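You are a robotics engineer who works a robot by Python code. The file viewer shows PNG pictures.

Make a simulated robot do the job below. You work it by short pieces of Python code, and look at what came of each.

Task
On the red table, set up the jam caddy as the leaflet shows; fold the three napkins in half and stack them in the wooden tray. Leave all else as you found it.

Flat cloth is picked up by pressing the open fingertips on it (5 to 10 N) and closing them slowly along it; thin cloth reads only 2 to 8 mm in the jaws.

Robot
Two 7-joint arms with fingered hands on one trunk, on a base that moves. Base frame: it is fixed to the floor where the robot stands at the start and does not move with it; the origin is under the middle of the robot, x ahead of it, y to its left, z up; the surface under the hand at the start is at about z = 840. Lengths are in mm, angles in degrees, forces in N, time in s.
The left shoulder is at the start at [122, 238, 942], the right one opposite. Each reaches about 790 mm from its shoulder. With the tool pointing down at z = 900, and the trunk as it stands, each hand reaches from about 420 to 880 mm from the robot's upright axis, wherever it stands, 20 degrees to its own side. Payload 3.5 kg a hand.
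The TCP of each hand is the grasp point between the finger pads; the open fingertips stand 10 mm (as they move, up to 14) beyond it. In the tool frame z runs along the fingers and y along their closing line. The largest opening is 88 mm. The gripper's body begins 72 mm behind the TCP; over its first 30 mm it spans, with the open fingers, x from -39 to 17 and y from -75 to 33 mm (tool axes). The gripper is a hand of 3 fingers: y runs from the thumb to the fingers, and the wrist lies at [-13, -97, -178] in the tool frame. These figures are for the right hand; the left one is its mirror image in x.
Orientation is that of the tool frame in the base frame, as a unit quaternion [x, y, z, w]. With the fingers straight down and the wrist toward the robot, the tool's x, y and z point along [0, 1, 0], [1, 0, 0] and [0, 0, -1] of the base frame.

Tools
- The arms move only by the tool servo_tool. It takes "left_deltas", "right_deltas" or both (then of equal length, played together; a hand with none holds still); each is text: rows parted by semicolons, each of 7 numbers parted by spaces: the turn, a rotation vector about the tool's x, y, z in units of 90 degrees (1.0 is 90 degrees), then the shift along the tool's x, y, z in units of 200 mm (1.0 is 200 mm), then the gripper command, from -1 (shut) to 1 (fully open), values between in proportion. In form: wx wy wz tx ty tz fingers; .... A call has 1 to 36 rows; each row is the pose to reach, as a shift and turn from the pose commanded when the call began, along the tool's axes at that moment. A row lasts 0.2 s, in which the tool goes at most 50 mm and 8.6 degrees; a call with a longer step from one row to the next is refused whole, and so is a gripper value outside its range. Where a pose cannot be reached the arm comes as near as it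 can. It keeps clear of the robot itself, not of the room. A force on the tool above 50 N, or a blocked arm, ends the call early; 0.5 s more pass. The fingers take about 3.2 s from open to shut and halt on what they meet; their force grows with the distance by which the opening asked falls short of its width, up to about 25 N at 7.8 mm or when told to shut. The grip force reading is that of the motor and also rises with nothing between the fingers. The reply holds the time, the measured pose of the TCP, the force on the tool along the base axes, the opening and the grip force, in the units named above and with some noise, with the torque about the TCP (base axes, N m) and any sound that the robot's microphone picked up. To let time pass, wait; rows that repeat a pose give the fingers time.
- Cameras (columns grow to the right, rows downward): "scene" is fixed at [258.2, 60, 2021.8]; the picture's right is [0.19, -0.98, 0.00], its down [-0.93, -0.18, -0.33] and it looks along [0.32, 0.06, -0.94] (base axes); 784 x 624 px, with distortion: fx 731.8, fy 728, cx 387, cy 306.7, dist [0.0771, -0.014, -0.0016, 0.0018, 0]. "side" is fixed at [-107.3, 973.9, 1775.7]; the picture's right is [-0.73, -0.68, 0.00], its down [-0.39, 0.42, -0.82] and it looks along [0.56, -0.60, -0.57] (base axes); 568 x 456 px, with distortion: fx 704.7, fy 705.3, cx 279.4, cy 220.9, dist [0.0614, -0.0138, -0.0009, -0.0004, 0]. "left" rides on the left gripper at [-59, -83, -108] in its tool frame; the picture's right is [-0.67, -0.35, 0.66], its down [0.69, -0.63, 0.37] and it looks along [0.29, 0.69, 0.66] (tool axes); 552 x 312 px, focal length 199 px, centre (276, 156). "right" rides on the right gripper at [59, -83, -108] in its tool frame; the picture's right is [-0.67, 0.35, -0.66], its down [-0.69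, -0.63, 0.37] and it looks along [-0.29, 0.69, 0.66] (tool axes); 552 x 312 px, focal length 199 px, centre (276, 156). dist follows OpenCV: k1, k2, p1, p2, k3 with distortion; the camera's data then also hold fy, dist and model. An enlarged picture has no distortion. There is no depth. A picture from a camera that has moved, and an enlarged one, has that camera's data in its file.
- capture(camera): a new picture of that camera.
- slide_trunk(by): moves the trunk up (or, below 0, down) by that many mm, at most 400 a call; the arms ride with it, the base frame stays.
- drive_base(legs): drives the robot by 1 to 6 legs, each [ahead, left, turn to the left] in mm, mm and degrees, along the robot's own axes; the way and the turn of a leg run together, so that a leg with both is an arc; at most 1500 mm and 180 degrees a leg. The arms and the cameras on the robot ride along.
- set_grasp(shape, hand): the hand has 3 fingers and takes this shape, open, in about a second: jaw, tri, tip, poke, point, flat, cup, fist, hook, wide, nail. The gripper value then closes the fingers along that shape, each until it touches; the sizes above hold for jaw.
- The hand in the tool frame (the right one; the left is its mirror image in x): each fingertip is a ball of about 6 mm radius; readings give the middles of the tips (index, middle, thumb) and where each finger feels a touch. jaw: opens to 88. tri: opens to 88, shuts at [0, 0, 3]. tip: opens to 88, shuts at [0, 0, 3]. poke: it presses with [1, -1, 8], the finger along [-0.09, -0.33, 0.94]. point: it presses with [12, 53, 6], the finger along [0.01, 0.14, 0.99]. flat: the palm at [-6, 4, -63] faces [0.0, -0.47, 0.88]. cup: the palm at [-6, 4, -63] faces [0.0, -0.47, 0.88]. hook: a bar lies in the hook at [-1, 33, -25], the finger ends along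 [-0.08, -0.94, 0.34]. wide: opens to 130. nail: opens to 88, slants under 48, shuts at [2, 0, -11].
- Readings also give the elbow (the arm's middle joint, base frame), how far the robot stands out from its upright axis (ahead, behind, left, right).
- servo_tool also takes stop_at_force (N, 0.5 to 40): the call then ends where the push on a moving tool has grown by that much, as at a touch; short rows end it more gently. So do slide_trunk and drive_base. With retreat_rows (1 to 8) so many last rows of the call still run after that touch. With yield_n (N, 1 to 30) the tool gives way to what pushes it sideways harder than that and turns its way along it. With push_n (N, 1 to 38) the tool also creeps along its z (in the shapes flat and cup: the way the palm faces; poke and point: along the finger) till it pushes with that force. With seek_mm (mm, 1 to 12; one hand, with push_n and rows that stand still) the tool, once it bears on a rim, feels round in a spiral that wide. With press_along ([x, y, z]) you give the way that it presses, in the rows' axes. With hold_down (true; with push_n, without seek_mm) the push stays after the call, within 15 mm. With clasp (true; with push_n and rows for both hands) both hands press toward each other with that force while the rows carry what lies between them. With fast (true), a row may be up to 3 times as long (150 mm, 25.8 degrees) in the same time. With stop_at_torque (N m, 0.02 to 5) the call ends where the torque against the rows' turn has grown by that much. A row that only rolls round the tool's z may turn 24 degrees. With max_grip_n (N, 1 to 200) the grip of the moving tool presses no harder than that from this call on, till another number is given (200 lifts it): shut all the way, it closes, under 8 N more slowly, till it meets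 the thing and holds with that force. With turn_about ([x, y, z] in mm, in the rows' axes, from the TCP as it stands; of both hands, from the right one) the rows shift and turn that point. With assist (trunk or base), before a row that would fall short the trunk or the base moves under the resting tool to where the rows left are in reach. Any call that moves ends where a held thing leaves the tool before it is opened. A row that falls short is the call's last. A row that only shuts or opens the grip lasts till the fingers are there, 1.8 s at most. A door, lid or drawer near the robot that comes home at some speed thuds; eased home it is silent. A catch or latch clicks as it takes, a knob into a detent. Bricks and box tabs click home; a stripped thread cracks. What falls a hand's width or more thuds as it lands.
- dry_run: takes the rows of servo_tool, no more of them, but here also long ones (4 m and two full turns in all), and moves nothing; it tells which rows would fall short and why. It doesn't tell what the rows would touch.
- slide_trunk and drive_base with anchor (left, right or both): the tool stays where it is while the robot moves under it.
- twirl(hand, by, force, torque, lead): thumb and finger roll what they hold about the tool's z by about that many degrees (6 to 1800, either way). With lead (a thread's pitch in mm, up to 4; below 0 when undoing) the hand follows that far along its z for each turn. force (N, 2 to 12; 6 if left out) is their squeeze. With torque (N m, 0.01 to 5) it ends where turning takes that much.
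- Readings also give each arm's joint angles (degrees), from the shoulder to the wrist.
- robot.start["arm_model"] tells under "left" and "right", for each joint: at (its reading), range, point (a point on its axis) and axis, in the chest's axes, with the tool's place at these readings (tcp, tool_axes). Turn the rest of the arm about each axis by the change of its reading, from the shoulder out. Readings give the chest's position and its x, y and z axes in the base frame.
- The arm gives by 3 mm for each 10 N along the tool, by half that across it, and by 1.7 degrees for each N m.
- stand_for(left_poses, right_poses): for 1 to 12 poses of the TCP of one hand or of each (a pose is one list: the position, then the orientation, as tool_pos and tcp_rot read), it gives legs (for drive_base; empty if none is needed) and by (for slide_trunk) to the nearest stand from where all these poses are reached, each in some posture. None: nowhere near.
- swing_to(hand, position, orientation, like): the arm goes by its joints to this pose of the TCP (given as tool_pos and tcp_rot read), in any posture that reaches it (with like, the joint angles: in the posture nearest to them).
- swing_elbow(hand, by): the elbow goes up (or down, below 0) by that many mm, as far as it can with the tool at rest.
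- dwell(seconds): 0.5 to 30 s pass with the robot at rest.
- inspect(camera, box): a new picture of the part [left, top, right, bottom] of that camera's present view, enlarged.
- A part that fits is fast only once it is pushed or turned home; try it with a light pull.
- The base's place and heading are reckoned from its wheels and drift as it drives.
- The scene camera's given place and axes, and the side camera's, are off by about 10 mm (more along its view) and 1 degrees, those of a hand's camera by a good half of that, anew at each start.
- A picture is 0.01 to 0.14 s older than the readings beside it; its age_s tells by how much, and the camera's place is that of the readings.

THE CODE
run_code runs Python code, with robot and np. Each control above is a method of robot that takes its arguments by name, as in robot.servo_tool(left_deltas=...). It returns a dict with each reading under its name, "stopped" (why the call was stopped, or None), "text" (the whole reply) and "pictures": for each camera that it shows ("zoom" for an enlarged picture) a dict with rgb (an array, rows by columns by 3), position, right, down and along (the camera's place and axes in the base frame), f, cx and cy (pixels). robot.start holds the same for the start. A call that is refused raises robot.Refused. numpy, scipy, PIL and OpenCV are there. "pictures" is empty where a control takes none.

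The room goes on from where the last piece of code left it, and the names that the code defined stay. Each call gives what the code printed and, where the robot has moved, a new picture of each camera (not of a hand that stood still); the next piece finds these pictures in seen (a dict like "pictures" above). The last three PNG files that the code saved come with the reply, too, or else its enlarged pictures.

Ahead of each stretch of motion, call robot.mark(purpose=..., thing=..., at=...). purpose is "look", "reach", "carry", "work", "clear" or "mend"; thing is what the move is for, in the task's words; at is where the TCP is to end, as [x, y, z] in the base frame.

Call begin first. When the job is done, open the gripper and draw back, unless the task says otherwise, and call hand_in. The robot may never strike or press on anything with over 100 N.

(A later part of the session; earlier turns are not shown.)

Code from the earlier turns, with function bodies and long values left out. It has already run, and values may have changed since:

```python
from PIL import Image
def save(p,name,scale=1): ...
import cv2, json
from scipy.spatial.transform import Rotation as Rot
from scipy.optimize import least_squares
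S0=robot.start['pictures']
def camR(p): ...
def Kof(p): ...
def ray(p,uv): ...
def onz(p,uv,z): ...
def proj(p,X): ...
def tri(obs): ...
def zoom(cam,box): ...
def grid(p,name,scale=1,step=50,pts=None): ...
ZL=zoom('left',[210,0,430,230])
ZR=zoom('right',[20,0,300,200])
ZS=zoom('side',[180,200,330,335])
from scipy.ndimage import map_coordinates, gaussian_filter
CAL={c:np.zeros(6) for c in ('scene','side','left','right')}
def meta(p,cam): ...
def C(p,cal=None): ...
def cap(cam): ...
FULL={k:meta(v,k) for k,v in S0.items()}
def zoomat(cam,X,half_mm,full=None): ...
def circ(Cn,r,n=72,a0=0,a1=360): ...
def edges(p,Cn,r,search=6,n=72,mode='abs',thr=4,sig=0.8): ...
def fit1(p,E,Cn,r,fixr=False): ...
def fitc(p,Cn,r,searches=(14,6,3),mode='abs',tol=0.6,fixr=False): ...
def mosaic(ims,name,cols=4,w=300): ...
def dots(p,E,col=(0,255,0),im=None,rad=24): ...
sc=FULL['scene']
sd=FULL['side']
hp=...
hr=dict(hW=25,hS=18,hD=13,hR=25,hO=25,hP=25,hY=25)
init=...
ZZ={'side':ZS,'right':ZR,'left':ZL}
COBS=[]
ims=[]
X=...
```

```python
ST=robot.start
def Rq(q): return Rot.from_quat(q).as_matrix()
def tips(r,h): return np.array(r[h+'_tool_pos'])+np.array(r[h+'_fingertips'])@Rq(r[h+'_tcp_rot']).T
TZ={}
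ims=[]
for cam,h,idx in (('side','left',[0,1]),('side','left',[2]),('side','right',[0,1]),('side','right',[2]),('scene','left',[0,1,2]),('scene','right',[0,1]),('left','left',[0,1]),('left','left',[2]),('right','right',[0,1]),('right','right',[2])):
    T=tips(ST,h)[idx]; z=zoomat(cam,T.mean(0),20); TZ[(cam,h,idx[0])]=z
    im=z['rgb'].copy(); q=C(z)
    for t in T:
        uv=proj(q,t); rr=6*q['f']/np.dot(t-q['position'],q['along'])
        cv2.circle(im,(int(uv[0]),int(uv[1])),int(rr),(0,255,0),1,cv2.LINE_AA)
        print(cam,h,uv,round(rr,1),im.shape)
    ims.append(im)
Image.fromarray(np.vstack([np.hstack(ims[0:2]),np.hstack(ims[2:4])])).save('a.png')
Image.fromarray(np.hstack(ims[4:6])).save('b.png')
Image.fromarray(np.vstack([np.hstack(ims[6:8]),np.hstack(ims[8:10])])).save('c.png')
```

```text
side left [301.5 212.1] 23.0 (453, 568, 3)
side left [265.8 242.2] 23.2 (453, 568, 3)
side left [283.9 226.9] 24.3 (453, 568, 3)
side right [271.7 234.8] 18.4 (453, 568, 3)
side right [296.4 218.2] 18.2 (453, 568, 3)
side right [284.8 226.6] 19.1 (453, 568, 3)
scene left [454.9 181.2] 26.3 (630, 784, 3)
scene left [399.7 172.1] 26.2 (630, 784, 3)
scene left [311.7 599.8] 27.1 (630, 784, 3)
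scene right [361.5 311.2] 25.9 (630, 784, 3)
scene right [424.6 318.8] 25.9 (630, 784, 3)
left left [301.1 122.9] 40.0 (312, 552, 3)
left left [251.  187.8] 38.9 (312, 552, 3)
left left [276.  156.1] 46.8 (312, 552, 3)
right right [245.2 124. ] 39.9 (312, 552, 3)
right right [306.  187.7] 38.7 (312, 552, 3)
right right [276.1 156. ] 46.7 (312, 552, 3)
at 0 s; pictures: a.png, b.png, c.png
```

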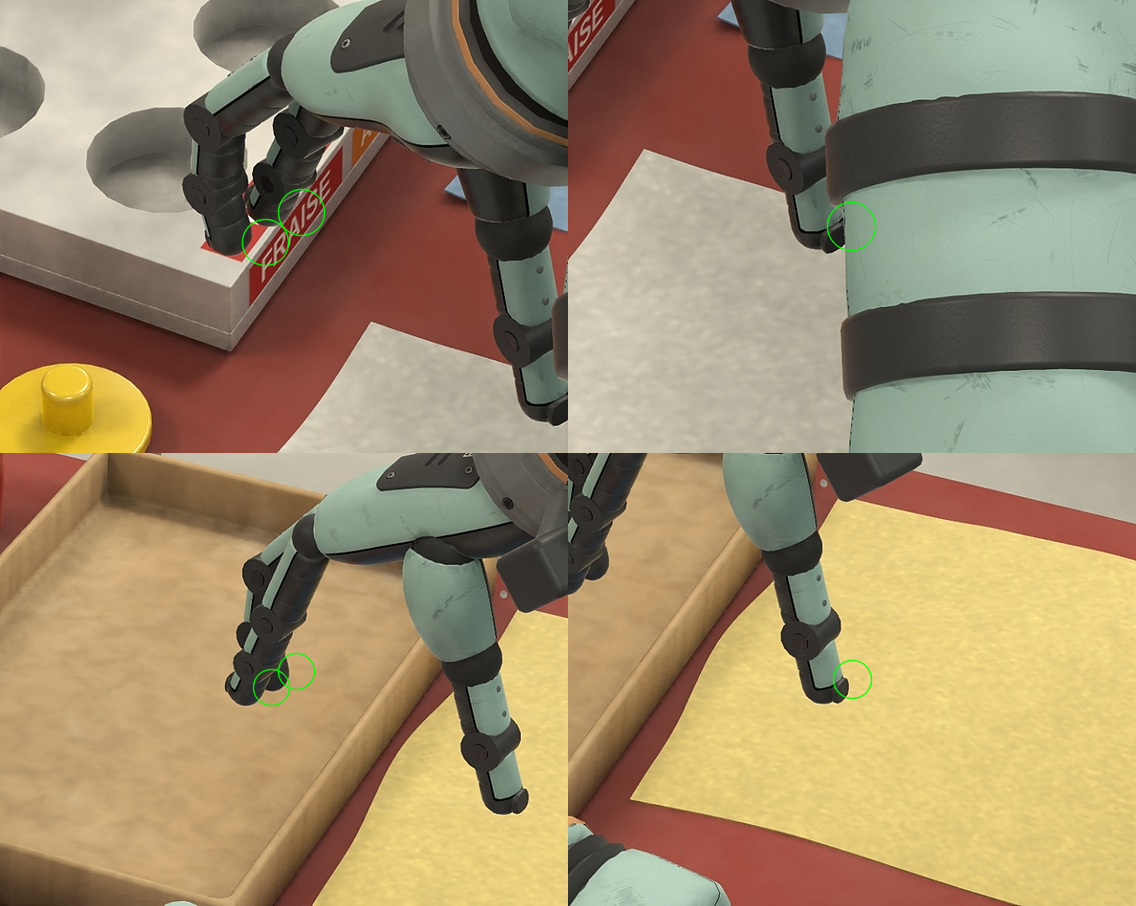

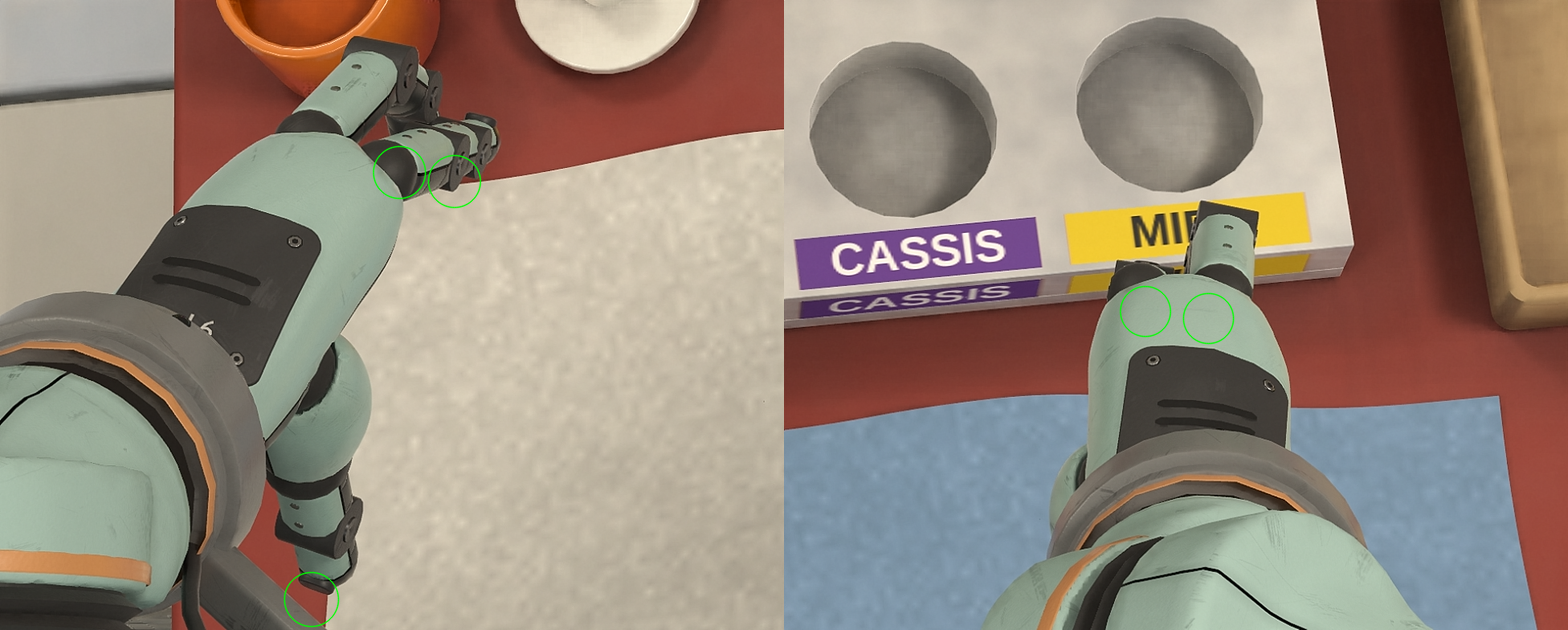

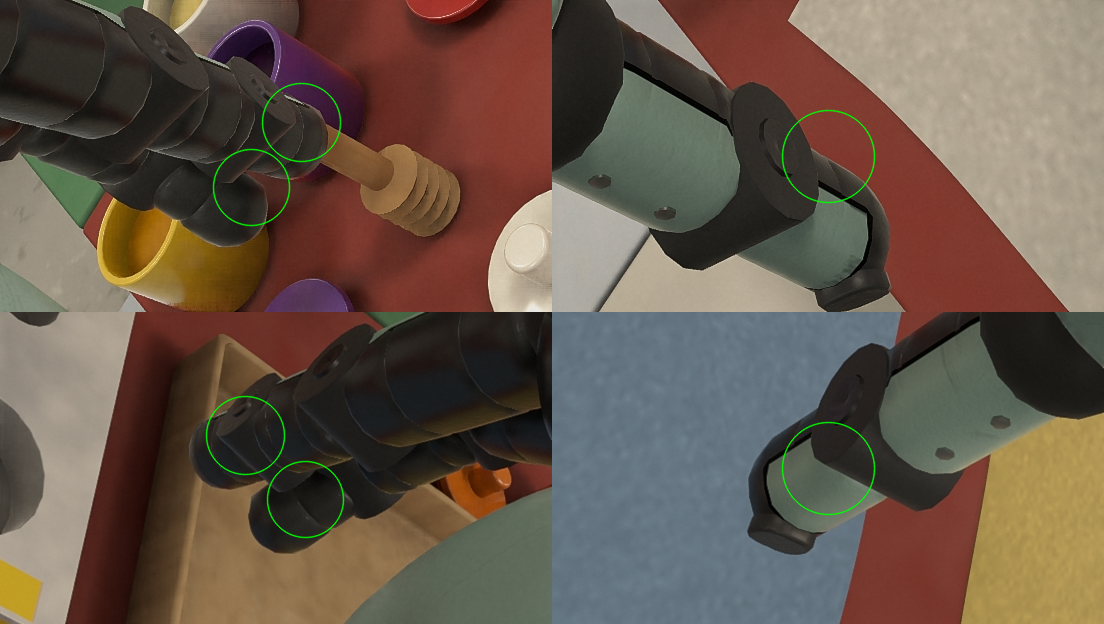

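```python
KOBS=[] # known 3D points
def addK(key,i,uv,s): KOBS.append((tips(ST,key[1])[i],TZ[key],np.array(uv,float),s))
addK(('left','left',0),0,(289,139),0.7);addK(('left','left',0),1,(230,209),0.7);addK(('left','left',2),2,(291,228),0.9)
addK(('right','right',0),0,(229.5,138),0.7);addK(('right','right',0),1,(288,203),0.7);addK(('right','right',2),2,(243,170),0.9)
addK(('side','left',0),0,(268,202),1.5);addK(('side','left',0),1,(229,233),1.2);addK(('side','left',2),2,(247,229),1.5)
addK(('side','right',0),0,(245,235),1.2);addK(('side','right',0),1,(272,219),1.2);addK(('side','right',2),2,(256,232),1.2)
addK(('scene','left',0),0,(472,140),2);addK(('scene','left',0),2,(328,562),2)
CIR={h:[*onz(sc,hp[h],868),hr[h]+1.3] for h in hp}
PTS={};POBS=[]
GROUP={} # z groups
for h in hp: GROUP[h]='cad'
ZG={'cad':868.,'tab':840.}
SIG={'scene':(0.7,8),'side':(0.7,8),'left':(0.4,4),'right':(0.4,4)}
PRI=[('tab',840,3)]
def BA(verbose=True):
    cams=list(CAL); cn=sorted({o[0] for o in COBS}); pn=sorted({o[0] for o in POBS}); gn=sorted({GROUP.get(n,n) for n in cn+pn}|{'tab'})
    x0=np.concatenate([CAL[c] for c in cams]+[[CIR[n][0],CIR[n][1],CIR[n][3]] for n in cn]+[PTS[n][:2] for n in pn]+[[ZG.get(g,(CIR.get(g) if g in CIR else PTS.get(g,[0,0,840]))[2]) for g in gn]])
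    # precomputed camera-frame rays
    def cr(p,uv): return ray(p,uv)@camR(p).T
    co=[(n,p['cam'],camR(p),np.array(p['position'],float),cr(p,E)) for n,p,E in COBS]
    po=[(n,p['cam'],camR(p),np.array(p['position'],float),cr(p,uv)[0],s) for n,p,uv,s in POBS]
    ko=[(X,p['cam'],camR(p),np.array(p['position'],float),cr(p,uv)[0],s) for X,p,uv,s in KOBS]
    def un(x):
        cal={c:x[6*i:6*i+6] for i,c in enumerate(cams)};k=24
        ci={n:x[k+3*i:k+3*i+3] for i,n in enumerate(cn)};k+=3*len(cn)
        pt={n:x[k+2*i:k+2*i+2] for i,n in enumerate(pn)};k+=2*len(pn)
        return cal,ci,pt,dict(zip(gn,x[k:]))
    def f(x,parts=False):
        cal,ci,pt,zg=un(x); dR={c:Rot.from_rotvec(np.radians(cal[c][:3])).as_matrix() for c in cams}; out=[];lab=[]
        for n,c,R,o,v in co:
            oo=o+R.T@cal[c][3:]; w=v@(dR[c]@R); z=zg[GROUP.get(n,n)]
            P=oo+w*((z-oo[2])/w[:,2])[:,None]
            out.append((np.linalg.norm(P[:,:2]-ci[n][:2],axis=1)-ci[n][2])/0.3*np.sqrt(3/len(v)));lab.append((n,c,0.3/np.sqrt(3)))
        for n,c,R,o,v,s in po:
            X=np.r_[pt[n],zg[GROUP.get(n,n)]]
            out.append(np.cross(X-(o+R.T@cal[c][3:]),v@(dR[c]@R))/s);lab.append((n,c,s))
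        for X,c,R,o,v,s in ko:
            out.append(np.cross(X-(o+R.T@cal[c][3:]),v@(dR[c]@R))/s);lab.append(('tip',c,s))
        if parts: return [(l[0],l[1],round(float(np.linalg.norm(r)*l[2]),2)) for l,r in zip(lab,out)]
        for c in cams: out.append(cal[c]/np.repeat(SIG[c],3))
        for g,z,s in PRI: out.append([(zg[g]-z)/s])
        return np.concatenate(out)
    s=least_squares(f,x0,x_scale='jac')
    cal,ci,pt,zg=un(s.x)
    for c in cams: CAL[c]=cal[c].copy()
    ZG.update(zg)
    for n in cn: CIR[n]=[ci[n][0],ci[n][1],zg[GROUP.get(n,n)],ci[n][2]]
    for n in pn: PTS[n]=np.r_[pt[n],zg[GROUP.get(n,n)]]
    if verbose:
        for c in cams: print(c,np.round(CAL[c],2).tolist())
        for n in cn: print(n,np.round(CIR[n],1).tolist())
        for n in pn: print(n,np.round(PTS[n],1).tolist())
        print([t for t in f(s.x,True) if t[2]>0.5]); print('cost',s.cost)
BA()
npk=dict(w1=(325,349),w2=(335,507),w3=(167,527),w0=(168,360),b1=(364,341),b2=(517,333),b3=(535,491),b4=(369,501),y1=(548,328),y2=(699,314),y3=(739,469),y4=(575,484))
CZ={};ims=[]
for n,cams in dict(w1='scene side left right',w2='scene side',w3='scene',w0='side left',b1='scene left right',b2='scene right',b3='scene side',b4='scene side',y1='scene side',y2='scene side',y3='scene',y4='scene side').items():
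    X=onz(C(sc),npk[n],840); PTS[n]=X;GROUP[n]='tab'
    for cam in cams.split():
        z=zoomat(cam,X,15); uv=proj(C(z),X); CZ[(n,cam)]=(z,uv)
        pad=cv2.copyMakeBorder(z['rgb'],200,200,200,200,0); u,v=np.round(uv).astype(int); u=np.clip(u,-100,z['rgb'].shape[1]+99);v=np.clip(v,-100,z['rgb'].shape[0]+99)
        im=pad[v+100:v+300,u+100:u+300].copy(); CZ[(n,cam)]=(z,np.array([u-100,v-100]))
        cv2.putText(im,n+cam,(3,14),0,0.5,(0,255,0),1); ims.append(im)
while len(ims)%6: ims.append(ims[0]*0)
Image.fromarray(np.vstack([np.hstack(ims[i:i+6]) for i in range(0,len(ims),6)])).save('a.png')
```

```text
scene [0.27, -0.26, 0.5, -5.44, 0.93, -11.88]
side [-0.01, -0.34, 0.59, 0.95, 1.41, -0.98]
left [0.27, -0.11, -0.21, 1.07, -3.61, 9.79]
right [-0.08, 0.41, -0.05, 4.0, -2.0, -0.14]
hD [778.4, 40.9, 870.7, 14.4]
hO [661.7, 163.4, 870.7, 26.3]
hP [684.0, 91.0, 870.7, 26.3]
hR [639.5, 235.7, 870.7, 26.3]
hS [745.2, 149.4, 870.7, 19.4]
hW [711.9, 258.0, 870.7, 26.3]
hY [706.1, 18.7, 870.7, 26.3]
[('tip', 'left', 0.71), ('tip', 'left', 1.09), ('tip', 'right', 1.18), ('tip', 'side', 1.22), ('tip', 'side', 1.07), ('tip', 'side', 1.33), ('tip', 'side', 0.66), ('tip', 'side', 0.63), ('tip', 'scene', 0.97), ('tip', 'scene', 1.81)]
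cost 18.07397251346344
at 0 s; pictures: a.png
```

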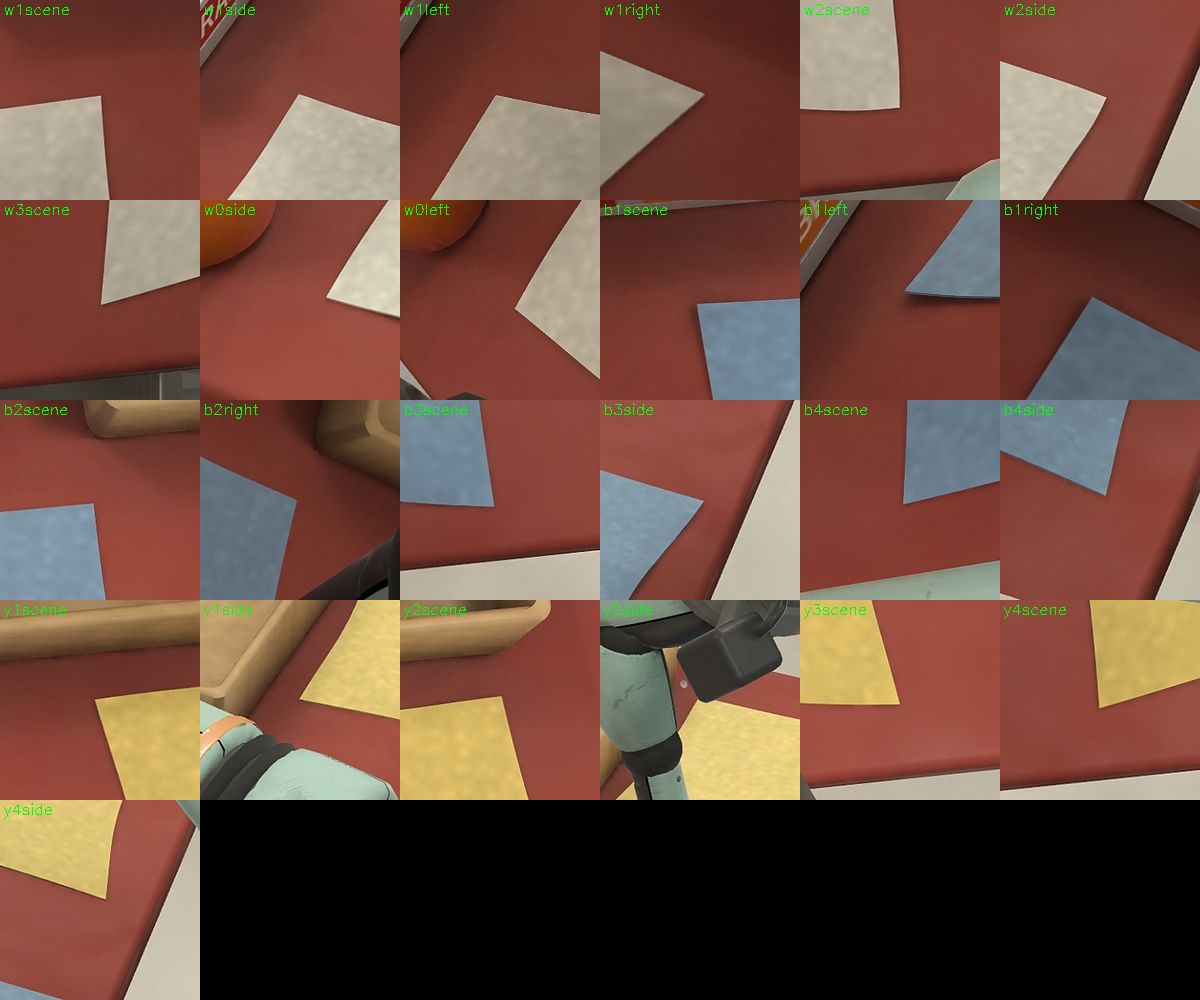

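```python
cl={('w1','scene'):(101,96),('w1','side'):(299,94.5),('w1','left'):(496,95.5),('w1','right'):(705,94.5),('w2','scene'):(900,107.5),('w2','side'):(1106.5,98),
('w3','scene'):(101.5,304.5),('w0','side'):(326.5,297.5),('w0','left'):(515,309),('b1','scene'):(697,304),('b1','left'):(904.5,291.5),('b1','right'):(1092,297),
('b2','scene'):(94,503.5),('b2','right'):(297,500),('b3','scene'):(494.5,507),('b3','side'):(704,501),('b4','scene'):(903.5,504),('b4','side'):(1106.5,495),
('y1','scene'):(95,700),('y1','side'):(299.5,699),('y2','scene'):(502,696),('y3','scene'):(900,705),('y4','scene'):(1099.5,708.5),('y4','side'):(106,899)}
from collections import Counter
cnt=Counter(k[0] for k in cl)
for (n,cam),uv in cl.items():
    z,off=CZ[(n,cam)]; u=np.array(uv)%200+off
    POBS.append((n,z,u,0.4))
    if cnt[n]>1: GROUP.pop(n,None)
BA()
c0=np.array
# rough centres from raw pictures (scene, side)
rough=dict(pW=((214.5,200.5),(112.5,318.5)),pP=((204.5,239.5),(139.5,334)),pY=((164,241),(114,359)),pO=((169,324),(193,385)),pR=((648,171),(294,143.5)),
 lR=((258.5,258),(179,326.5)),lY=((268,318),(233.5,342)),lW=((218,327),(215,373)),lP=((170,288),(151,389.5)),lO=((602.5,190),(285.5,168.5)))
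for n,(a,b) in rough.items():
    X,e=tri([(C(sc),a),(C(sd),b)]); print(n,X,e); CIR[n]=[*X,24]
```

```text
scene [0.27, -0.27, 0.51, -5.73, 0.93, -11.9]
side [-0.03, -0.35, 0.59, 0.81, 1.71, -0.83]
left [0.28, -0.11, -0.2, 1.08, -3.68, 9.72]
right [-0.06, 0.4, -0.05, 3.97, -2.07, -0.36]
hD [778.4, 40.9, 870.8, 14.4]
hO [661.7, 163.4, 870.8, 26.3]
hP [683.9, 91.0, 870.8, 26.3]
hR [639.5, 235.8, 870.8, 26.3]
hS [745.2, 149.4, 870.8, 19.4]
hW [711.8, 258.0, 870.8, 26.3]
hY [706.0, 18.7, 870.8, 26.3]
b1 [582.9, 162.1, 845.1]
b2 [649.1, -88.2, 841.8]
b3 [395.0, -151.6, 841.7]
b4 [329.1, 99.0, 841.9]
w0 [482.7, 471.1, 842.4]
w1 [559.6, 223.4, 841.7]
w2 [309.0, 150.1, 841.6]
w3 [231.4, 397.2, 840.0]
y1 [669.4, -138.3, 842.0]
y2 [746.8, -386.0, 840.0]
y3 [495.5, -460.6, 840.0]
y4 [418.4, -212.7, 842.0]
[('tip', 'left', 0.7), ('tip', 'left', 1.13), ('tip', 'right', 1.21), ('tip', 'side', 1.18), ('tip', 'side', 1.05), ('tip', 'side', 1.39), ('tip', 'side', 0.66), ('tip', 'side', 0.67), ('tip', 'scene', 0.92), ('tip', 'scene', 1.82)]
cost 18.55231331834878
pW [770.5 463.9 884.8] [0.6, 0.6]
pP [694.2 459.1 891.7] [0.6, 0.6]
pY [678.7 525.4 889.6] [0.7, 0.7]
pO [536.5 473.3 891.4] [0.7, 0.7]
pR [ 971.9 -262.6  892.6] [0.4, 0.4]
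lR [694.2 372.  851. ] [0.0, 0.0]
lY [590.8 329.  849.6] [0.0, 0.0]
lW [557.7 406.3 852.1] [0.3, 0.3]
lP [610.1 505.4 850.5] [0.1, 0.1]
lO [ 942.1 -198.2  855.9] [0.7, 0.7]
at 0 s; pictures: none, as the robot has not moved
```

```python
ims=[];PZ={}
for n in rough:
    for cam in ('scene','side'):
        X=np.array(CIR[n][:3]); 
        if n[0]=='p': X[2]=891; X[:2]=onz(C(sc),rough[n][0],891)[:2]
        z=zoomat(cam,X,20); PZ[(n,cam)]=z
        uv=proj(C(z),X); u,v=np.round(uv).astype(int)
        im=dots(z,proj(C(z),circ(X,24,36)),rad=12)
        pad=cv2.copyMakeBorder(im,200,200,200,200,0); im=pad[v+200-110:v+200+170,u+200-130:u+200+130].copy(); ims.append(im)
Image.fromarray(np.vstack([np.hstack(ims[i:i+4]) for i in range(0,12,4)])).resize((1560,1260),Image.LANCZOS).save('a.png')
Image.fromarray(np.vstack([np.hstack(ims[i:i+4]) for i in range(12,20,4)])).resize((1560,840),Image.LANCZOS).save('b.png')
```

```text
at 0 s; pictures: a.png, b.png
```

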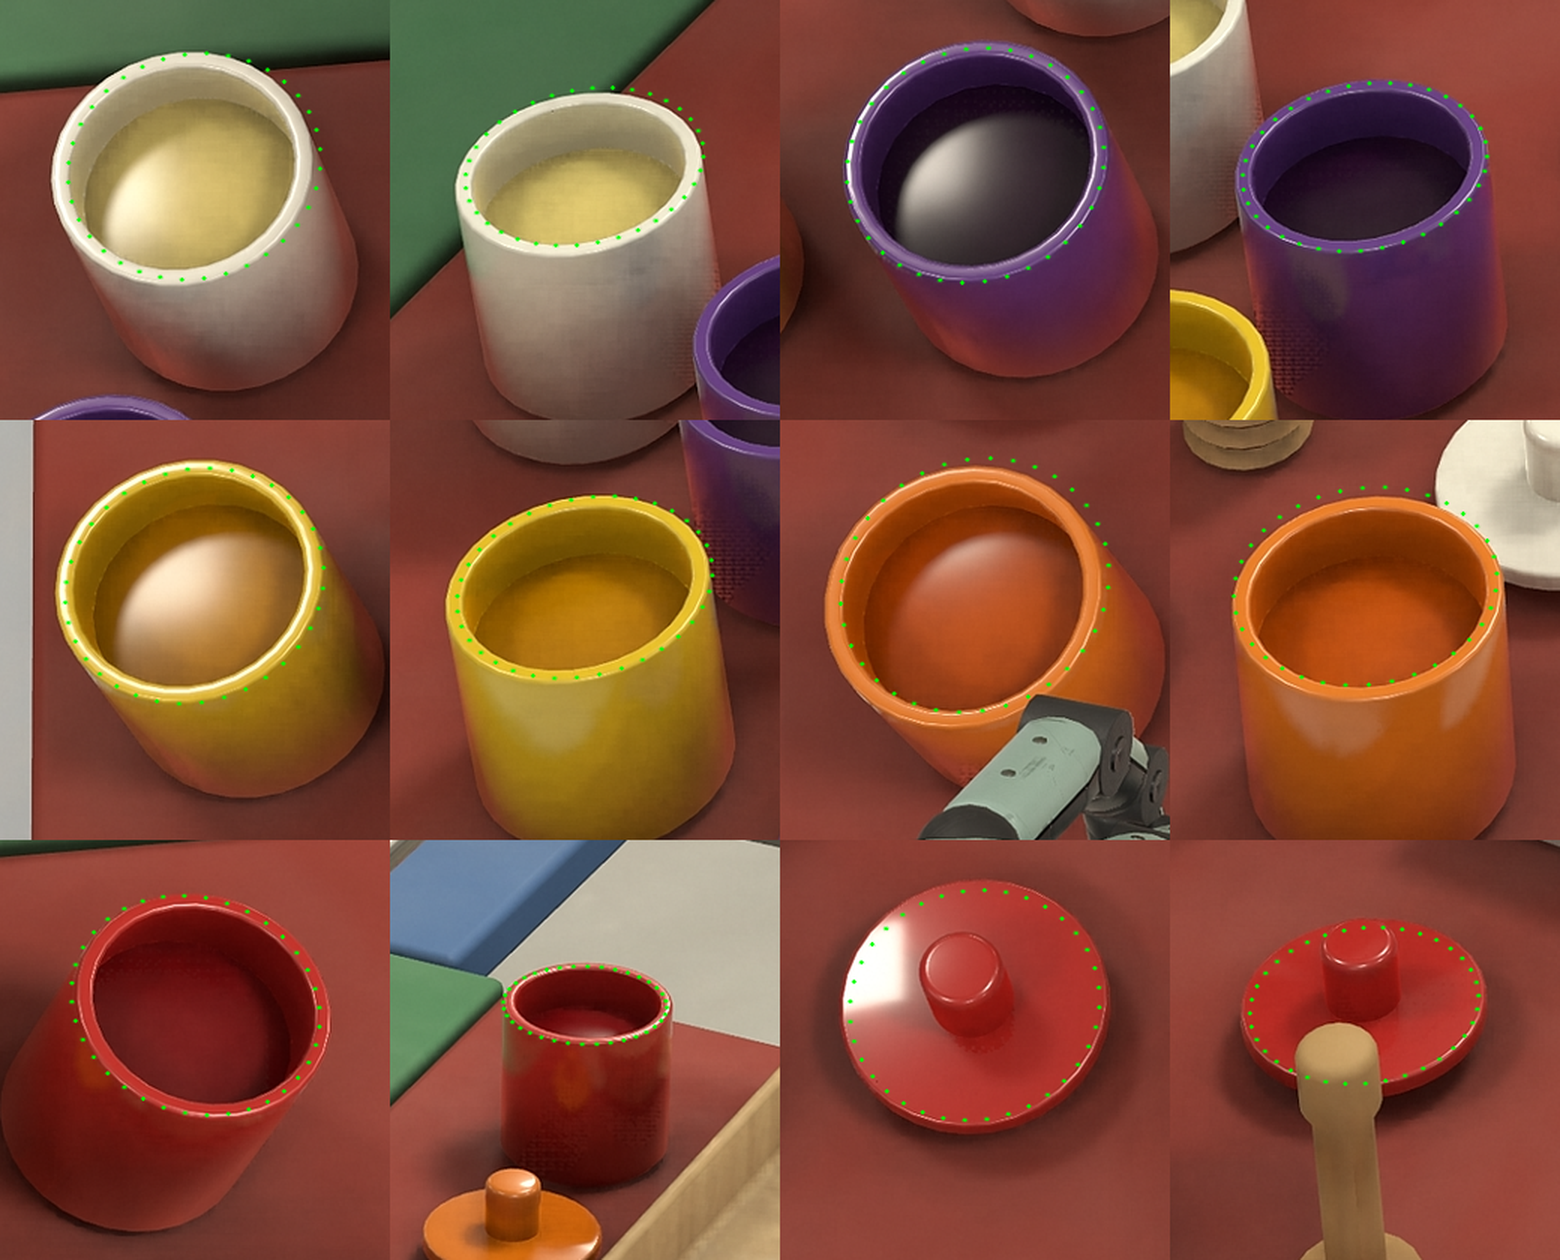

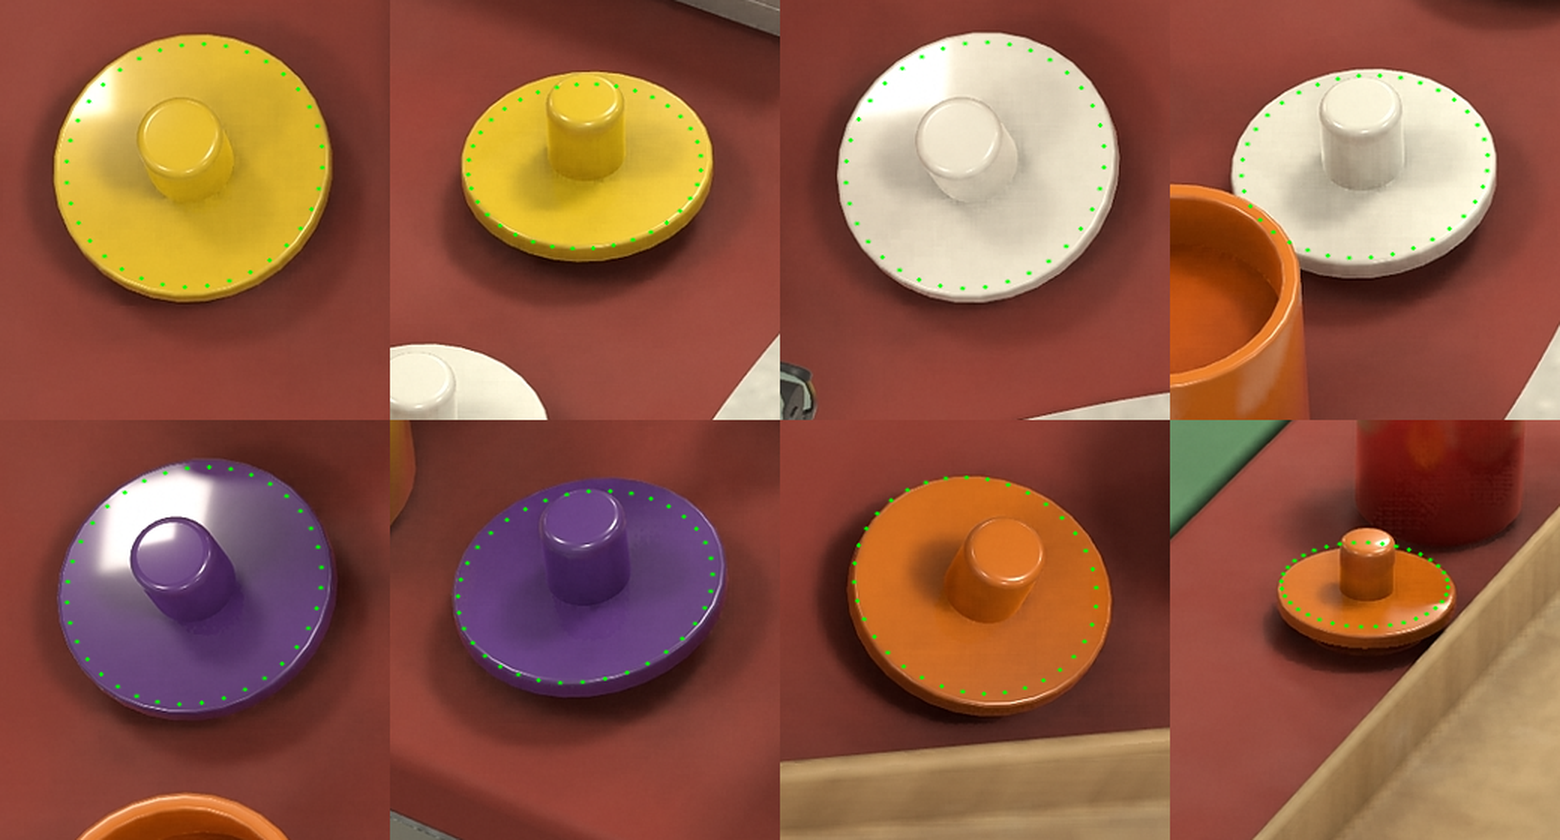

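```python
def tileuv(n,cam,xy):
    X=np.array(CIR[n][:3])
    if n[0]=='p': X[2]=891; X[:2]=onz(C(sc),rough[n][0],891)[:2]
    z=PZ[(n,cam)]; u,v=np.round(proj(C(z),X)).astype(int)
    return C(z),np.array([xy[0]%390/1.5+u-130,xy[1]%420/1.5+v-110])
OBJ={}
def t2(n,a,b): return tri([tileuv(n,'scene',a),tileuv(n,'side',b)])
for n,a,b,w in (('pW',(182.5,168.5),(580,174.5),261),('pP',(976,161),(1362,167),266),('pY',(189.5,580.5),(579,589.5),267),('pO',(963,596),(1368,599.5),276),('pR',(203.5,1006),(588.5,1003.5),253),
  ('lR',(975.5,1002.5),(1364,1002),267),('lY',(192,165),(587,160.5),276),('lW',(976.5,164.5),(1363.5,166.5),279),('lP',(195,585),(589,581),274),('lO',(981.5,591.5),(1367,591),259)):
    X,e=t2(n,a,b); OBJ[n]=X; P=proj(C(PZ[(n,'scene')]),circ(X,25)); print(n,X,e,'dia',round(50*w/1.5/np.ptp(P[:,0]),1))
for n,a,b in (('lR',(962,967),(1358,943)),('lY',(180,136),(585,101)),('lW',(959,137),(1360,104)),('lP',(171,553),(583,517)),('lO',(1006,552),(1367,542))):
    X,e=t2(n,a,b); print('knob',n,X,e); OBJ['k'+n[1]]=X
Xs,_=tri([(C(sc),(293,200)),(C(sd),(163,269))]);Xd,_=tri([(C(sc),(202,273)),(C(sd),(176,333))]);print(Xs,Xd)
Z1=[zoomat(c,X-[0,0,30],20) for X in (Xs,Xd) for c in ('scene','side')]
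Image.fromarray(np.vstack([np.hstack([Z1[i]['rgb'][:,150:634],np.pad(Z1[i+1]['rgb'],((0,177),(0,0),(0,0)))]) for i in (0,2)])).save('a.png')
ZSh=meta(zoom('side',[60,90,320,300]),'side');grid(ZSh,'b.png',2)
ZSc=meta(zoom('scene',[265,90,590,230]),'scene');grid(ZSc,'c.png',1.5)
```

```text
pW [767.3 464.2 890.6] [0.1, 0.1] dia 49.6
pP [694.8 459.3 890.3] [0.1, 0.1] dia 49.7
pY [678.1 525.6 890.6] [0.2, 0.2] dia 49.6
pO [534.9 475.5 890.2] [0.1, 0.1] dia 49.4
pR [ 972.6 -264.8  890.8] [0.1, 0.1] dia 48.9
lR [694.5 371.9 851.4] [0.0, 0.0] dia 51.3
lY [590.1 329.1 851.4] [0.0, 0.0] dia 51.6
lW [558.  406.3 851.5] [0.1, 0.1] dia 51.8
lP [609.7 504.9 851.6] [0.1, 0.1] dia 51.6
lO [ 943.  -200.4  852.3] [0.1, 0.1] dia 51.4
knob lR [694.8 371.9 868. ] [0.1, 0.1]
knob lY [590.3 328.9 867.9] [0.1, 0.1]
knob lW [558.1 406.  868.4] [0.2, 0.2]
knob lP [609.6 504.6 869. ] [0.2, 0.2]
knob lO [ 943.4 -200.6  868.3] [0.2, 0.2]
[788.1 326.4 911. ] [622.  434.6 925.1]
at 0 s; pictures: a.png, b.png, c.png
```

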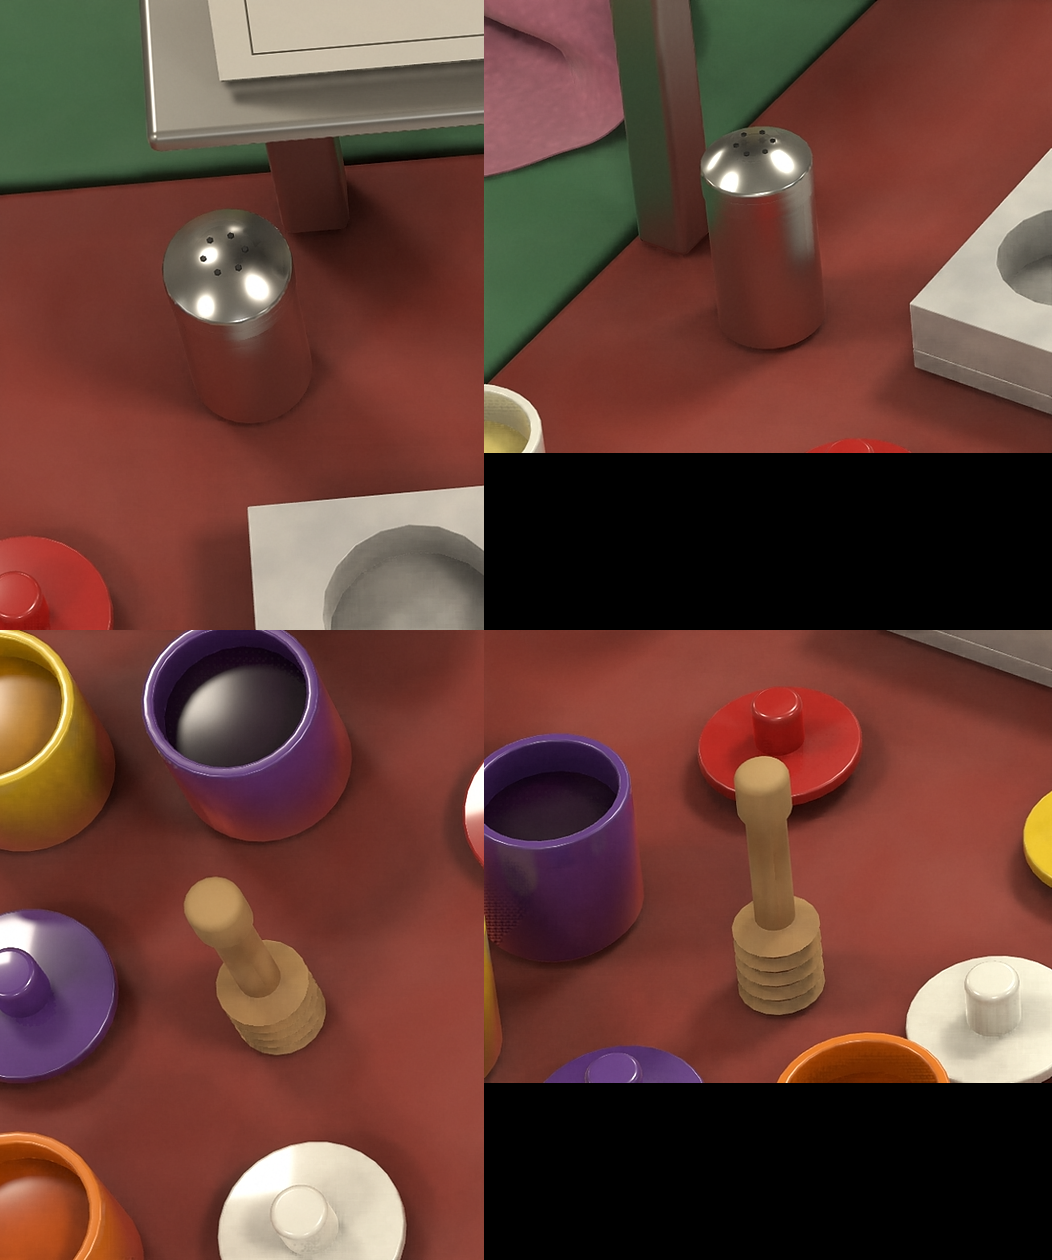

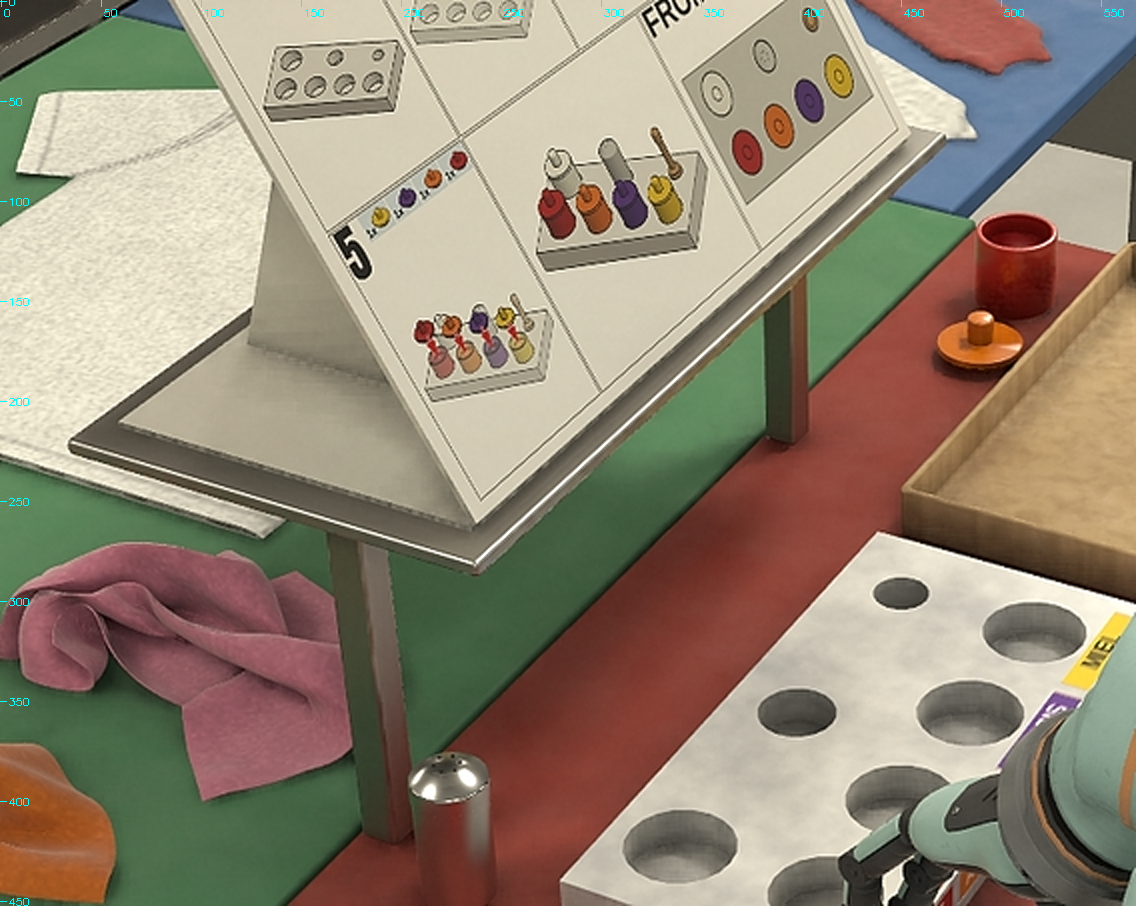

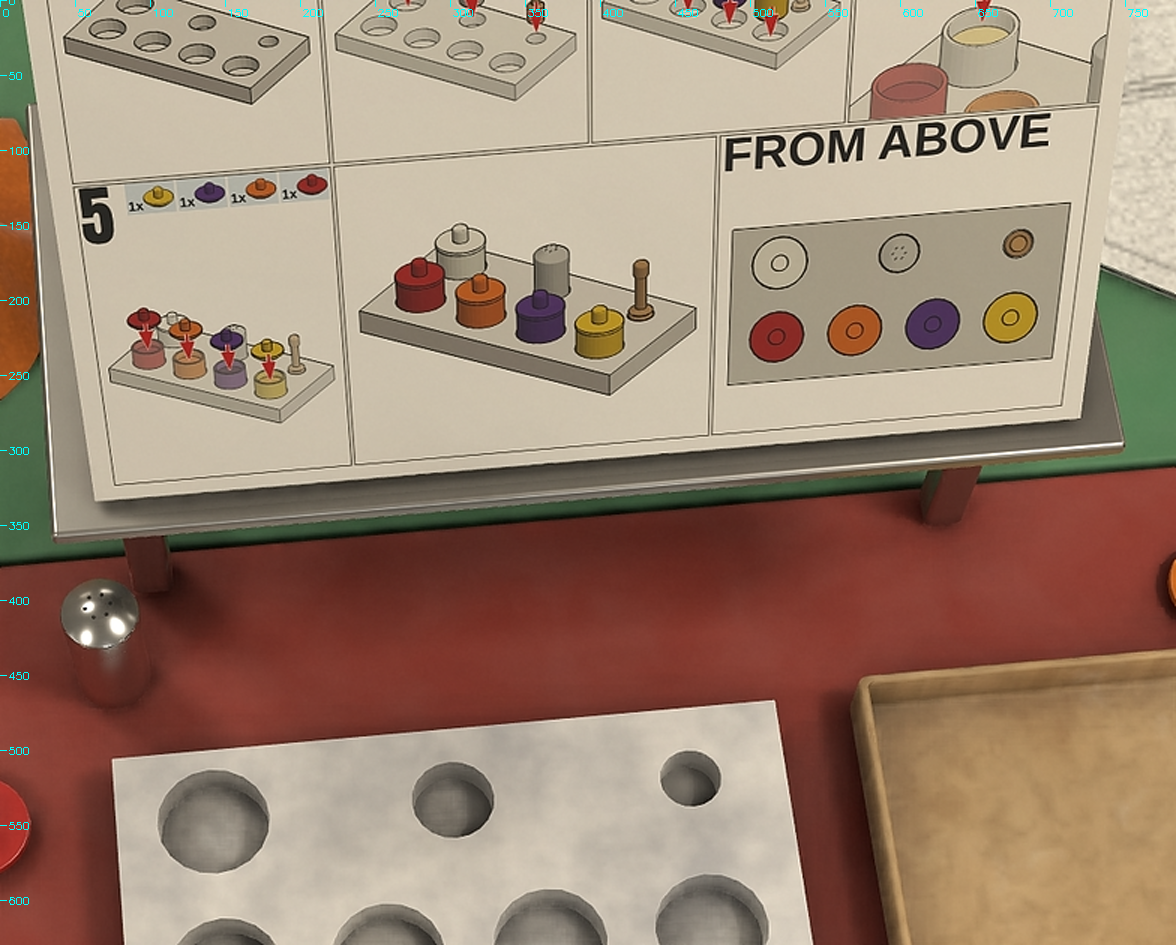

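```python
def a_sc(uv): return (uv[0]+150,uv[1]%630)
def a_sd(uv): return (uv[0]-484,uv[1]%630)
T=lambda i,a,b: tri([(C(Z1[i]),a_sc(a)),(C(Z1[i+1]),a_sd(b))])
print('shaker holes',T(0,(224.3,253.7),(755,143.3)))
print('shaker shoulder',T(0,(227.5,267),(756.5,163)))
print('dip top',T(2,(212,904),(762,773)))
print('dip head top',T(2,(260.5,983),(776.5,928)))
def w_mm(z,X,px): q=C(z); return px*np.dot(X-q['position'],q['along'])/q['f']
Xs=T(0,(224.3,253.7),(755,143.3))[0];Xd=T(2,(212,904),(762,773))[0]
print('shaker dia',w_mm(Z1[1],Xs,110),'dip knob',w_mm(Z1[3],Xd,55),'stem',w_mm(Z1[3],Xd-[0,0,30],41),'head',w_mm(Z1[3],Xd-[0,0,60],87))
# dipper profile heights by side view
for zz in (925,920,910,905,900,870,865,840): print(zz,proj(C(Z1[3]),[Xd[0],Xd[1],zz])+[484,630])
TH=np.degrees(np.arctan2(CIR['hY'][0]-CIR['hR'][0],CIR['hR'][1]-CIR['hY'][1]));print('caddy ang',TH)
B=lambda a,b: tri([(C(ZSc),np.array(a)/1.5),(C(ZSh),np.array(b)/2)])
sh1=B((55,538),(477,566))[0];sh2=B((1123,445),(945,137))[0];print(sh1,sh2)
TA=np.degrees(np.arctan2(sh2[0]-sh1[0],sh1[1]-sh2[1]));print(TA)
ef=np.array([np.cos(np.radians(TA)),np.sin(np.radians(TA)),0]);el=np.array([-ef[1],ef[0],0])
tf=lambda X:np.array([np.dot(X[:3],ef),np.dot(X[:3],el),X[2]])
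ft=lambda f,l,z:f*ef+l*el+np.array([0,0,z])
print('shelf',tf(sh1),tf(sh2)); print('leaflet low',tf(B((95,500),(474,526))[0]))
print('leg',tf(onz(C(ZSc),(135/1.5,593/1.5),840)),tf(onz(C(ZSc),(172/1.5,590/1.5),840)),tf(onz(C(ZSc),(925/1.5,526/1.5),840)))
print('caddy corners',tf(B((113,759),(560,881))[0]),tf(B((775,700),(878,532))[0]))
print('tray corner',tf(B((862,679),(904,488))[0]))
OBJ['S']=Xs;OBJ['D']=Xd
for n,X in {**OBJ,**{h:np.array(CIR[h][:3]) for h in hp},**PTS}.items(): print(n,X,tf(X))
for n,uv in dict(tabFL=(146,196),tabFR=(681,151),tabNR=(766,479),tabNL=(145,541)).items(): print(n,tf(onz(C(sc),uv,840)))
```

```text
shaker holes (array([788.9, 327.4, 916.4]), [0.1, 0.1])
shaker shoulder (array([789. , 327.5, 908.1]), [0.1, 0.1])
dip top (array([620.9, 434.3, 928.8]), [0.1, 0.1])
dip head top (array([620.9, 434.9, 867.1]), [0.2, 0.2])
shaker dia 36.05727144000405 dip knob 15.831235400099276 stem 11.966738663084795 head 25.743535402912368
925 [763.4 783. ]
920 [764.6 795.7]
910 [767.  820.9]
905 [768.2 833.4]
900 [769.4 845.9]
870 [776.6 919.5]
865 [777.7 931.6]
840 [783.5 991.1]
caddy ang 17.046574394402395
[ 757.7  323.8 1038.1] [ 891.4 -110.8 1037.9]
17.095067746064736
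shelf [ 819.4   86.8 1038.1] [ 819.4 -367.9 1037.9]
leaflet low [ 832.4   68.6 1043.8]
leg [896.   68.5 840. ] [895.9  50.  840. ] [ 894.8 -330.4  840. ]
caddy corners [792.9  82.5 870.2] [ 792.6 -235.5  870.3]
tray corner [ 798.8 -278.6  871.4]
pW [767.3 464.2 890.6] [869.9 218.2 890.6]
pP [694.8 459.3 890.3] [799.1 234.7 890.3]
pY [678.1 525.6 890.6] [802.7 303.  890.6]
pO [534.9 475.5 890.2] [651.  297.3 890.2]
pR [ 972.6 -264.8  890.8] [ 851.8 -539.   890.8]
lR [694.5 371.9 851.4] [773.1 151.3 851.4]
lY [590.1 329.1 851.4] [660.7 141.1 851.4]
lW [558.  406.3 851.5] [652.7 224.3 851.5]
lP [609.7 504.9 851.6] [731.2 303.4 851.6]
lO [ 943.  -200.4  852.3] [ 842.4 -468.7  852.3]
kR [694.8 371.9 868. ] [773.4 151.2 868. ]
kY [590.3 328.9 867.9] [660.9 140.8 867.9]
kW [558.1 406.  868.4] [652.8 224.  868.4]
kP [609.6 504.6 869. ] [731.  303.1 869. ]
kO [ 943.4 -200.6  868.3] [ 842.8 -469.1  868.3]
S [788.9 327.4 916.4] [850.3  81.1 916.4]
D [620.9 434.3 928.8] [721.2 232.6 928.8]
hW [711.8 258.  870.8] [756.2  37.3 870.8]
hS [745.2 149.4 870.8] [756.1 -76.3 870.8]
hD [778.4  40.9 870.8] [ 756.  -189.7  870.8]
hR [639.5 235.8 870.8] [680.5  37.4 870.8]
hO [661.7 163.4 870.8] [680.5 -38.4 870.8]
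hP [683.9  91.  870.8] [ 680.4 -114.1  870.8]
hY [706.   18.7 870.8] [ 680.3 -189.7  870.8]
w1 [559.6 223.4 841.7] [600.6  49.  841.7]
w2 [309.  150.1 841.6] [339.5  52.6 841.6]
w3 [231.4 397.2 840. ] [338.  311.6 840. ]
w0 [482.7 471.1 842.4] [599.9 308.4 842.4]
b1 [582.9 162.1 845.1] [604.8 -16.5 845.1]
b2 [649.1 -88.2 841.8] [ 594.5 -275.1  841.8]
b3 [ 395.  -151.6  841.7] [ 333.  -261.   841.7]
b4 [329.1  99.  841.9] [343.7  -2.1 841.9]
y1 [ 669.4 -138.3  842. ] [ 599.2 -329.   842. ]
y2 [ 746.8 -386.   840. ] [ 600.4 -588.5  840. ]
y3 [ 495.5 -460.6  840. ] [ 338.2 -585.9  840. ]
y4 [ 418.4 -212.7  842. ] [ 337.3 -326.3  842. ]
tabFL [917.4 347.  840. ]
tabFR [ 912.7 -628.2  840. ]
tabNR [ 320.9 -623.   840. ]
tabNL [322.4 345.  840. ]
at 0 s; pictures: none, as the robot has not moved
```

```python
Za=meta(zoom('scene',[130,420,620,624]),'scene');grid(Za,'a.png',1.6)
Zb=meta(zoom('side',[330,220,568,456]),'side');grid(Zb,'b.png',2)
Zc=meta(zoom('side',[330,80,520,230]),'side');grid(Zc,'c.png',2)
for uv in ((501,217),(682,202),(707,302),(519,319)): print(tf(onz(C(sc),uv,871)))
def Rdown(yaw,tiltx=0,tilty=0):
    # yaw: direction of tool y relative to table forward; then turns about the tool's own x and y
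    a=np.radians(TA+yaw); y=np.array([np.cos(a),np.sin(a),0]); z=np.array([0,0,-1.]); x=np.cross(y,z)
    R=np.c_[x,y,z]
    return R@Rot.from_euler('y',tilty,degrees=True).as_matrix()@Rot.from_euler('x',tiltx,degrees=True).as_matrix()
print(Rdown(-TA))
pose=lambda X,R:[*map(float,X),*map(float,Rot.from_matrix(R).as_quat())]
H={h:np.array(CIR[h][:3]) for h in hp}
Z=lambda X,z:np.array([X[0],X[1],z],float)
L=[pose(Z(OBJ['pW'],880),Rdown(0)),pose(Z(OBJ['pW'],960),Rdown(0)),pose(Z(OBJ['pY'],950),Rdown(0)),pose(Z(OBJ['S'],900),Rdown(0)),pose(Z(H['hD'],960),Rdown(-25)),pose(Z(H['hY'],930),Rdown(-25))]
Rr=[pose(Z(OBJ['pR'],880),Rdown(-15)),pose(Z(OBJ['pR'],950),Rdown(-15)),pose(Z(H['hR'],940),Rdown(30))]
print(robot.stand_for(left_poses=L))
print(robot.stand_for(left_poses=L,right_poses=Rr))
```

```text
[ 800.3 -276.   871. ]
[ 796.2 -591.8  871. ]
[ 609.9 -590.6  871. ]
[ 611.1 -277.6  871. ]
[[ 0.  1.  0.]
 [ 1.  0.  0.]
 [ 0.  0. -1.]]
{'stopped': None, 'text': 'legs: [[225.0, 0.0, 0.0]]\nby: 100.0', 'legs': [[225.0, 0.0, 0.0]], 'by': 100.0, 'pictures': {}}
{'stopped': None, 'text': 'legs: [[225.0, 0.0, 0.0], [0.0, 0.0, 15.0]]\nby: 100.0', 'legs': [[225.0, 0.0, 0.0], [0.0, 0.0, 15.0]], 'by': 100.0, 'pictures': {}}
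at 0 s; pictures: scene, side, a.png, b.png, c.png
```

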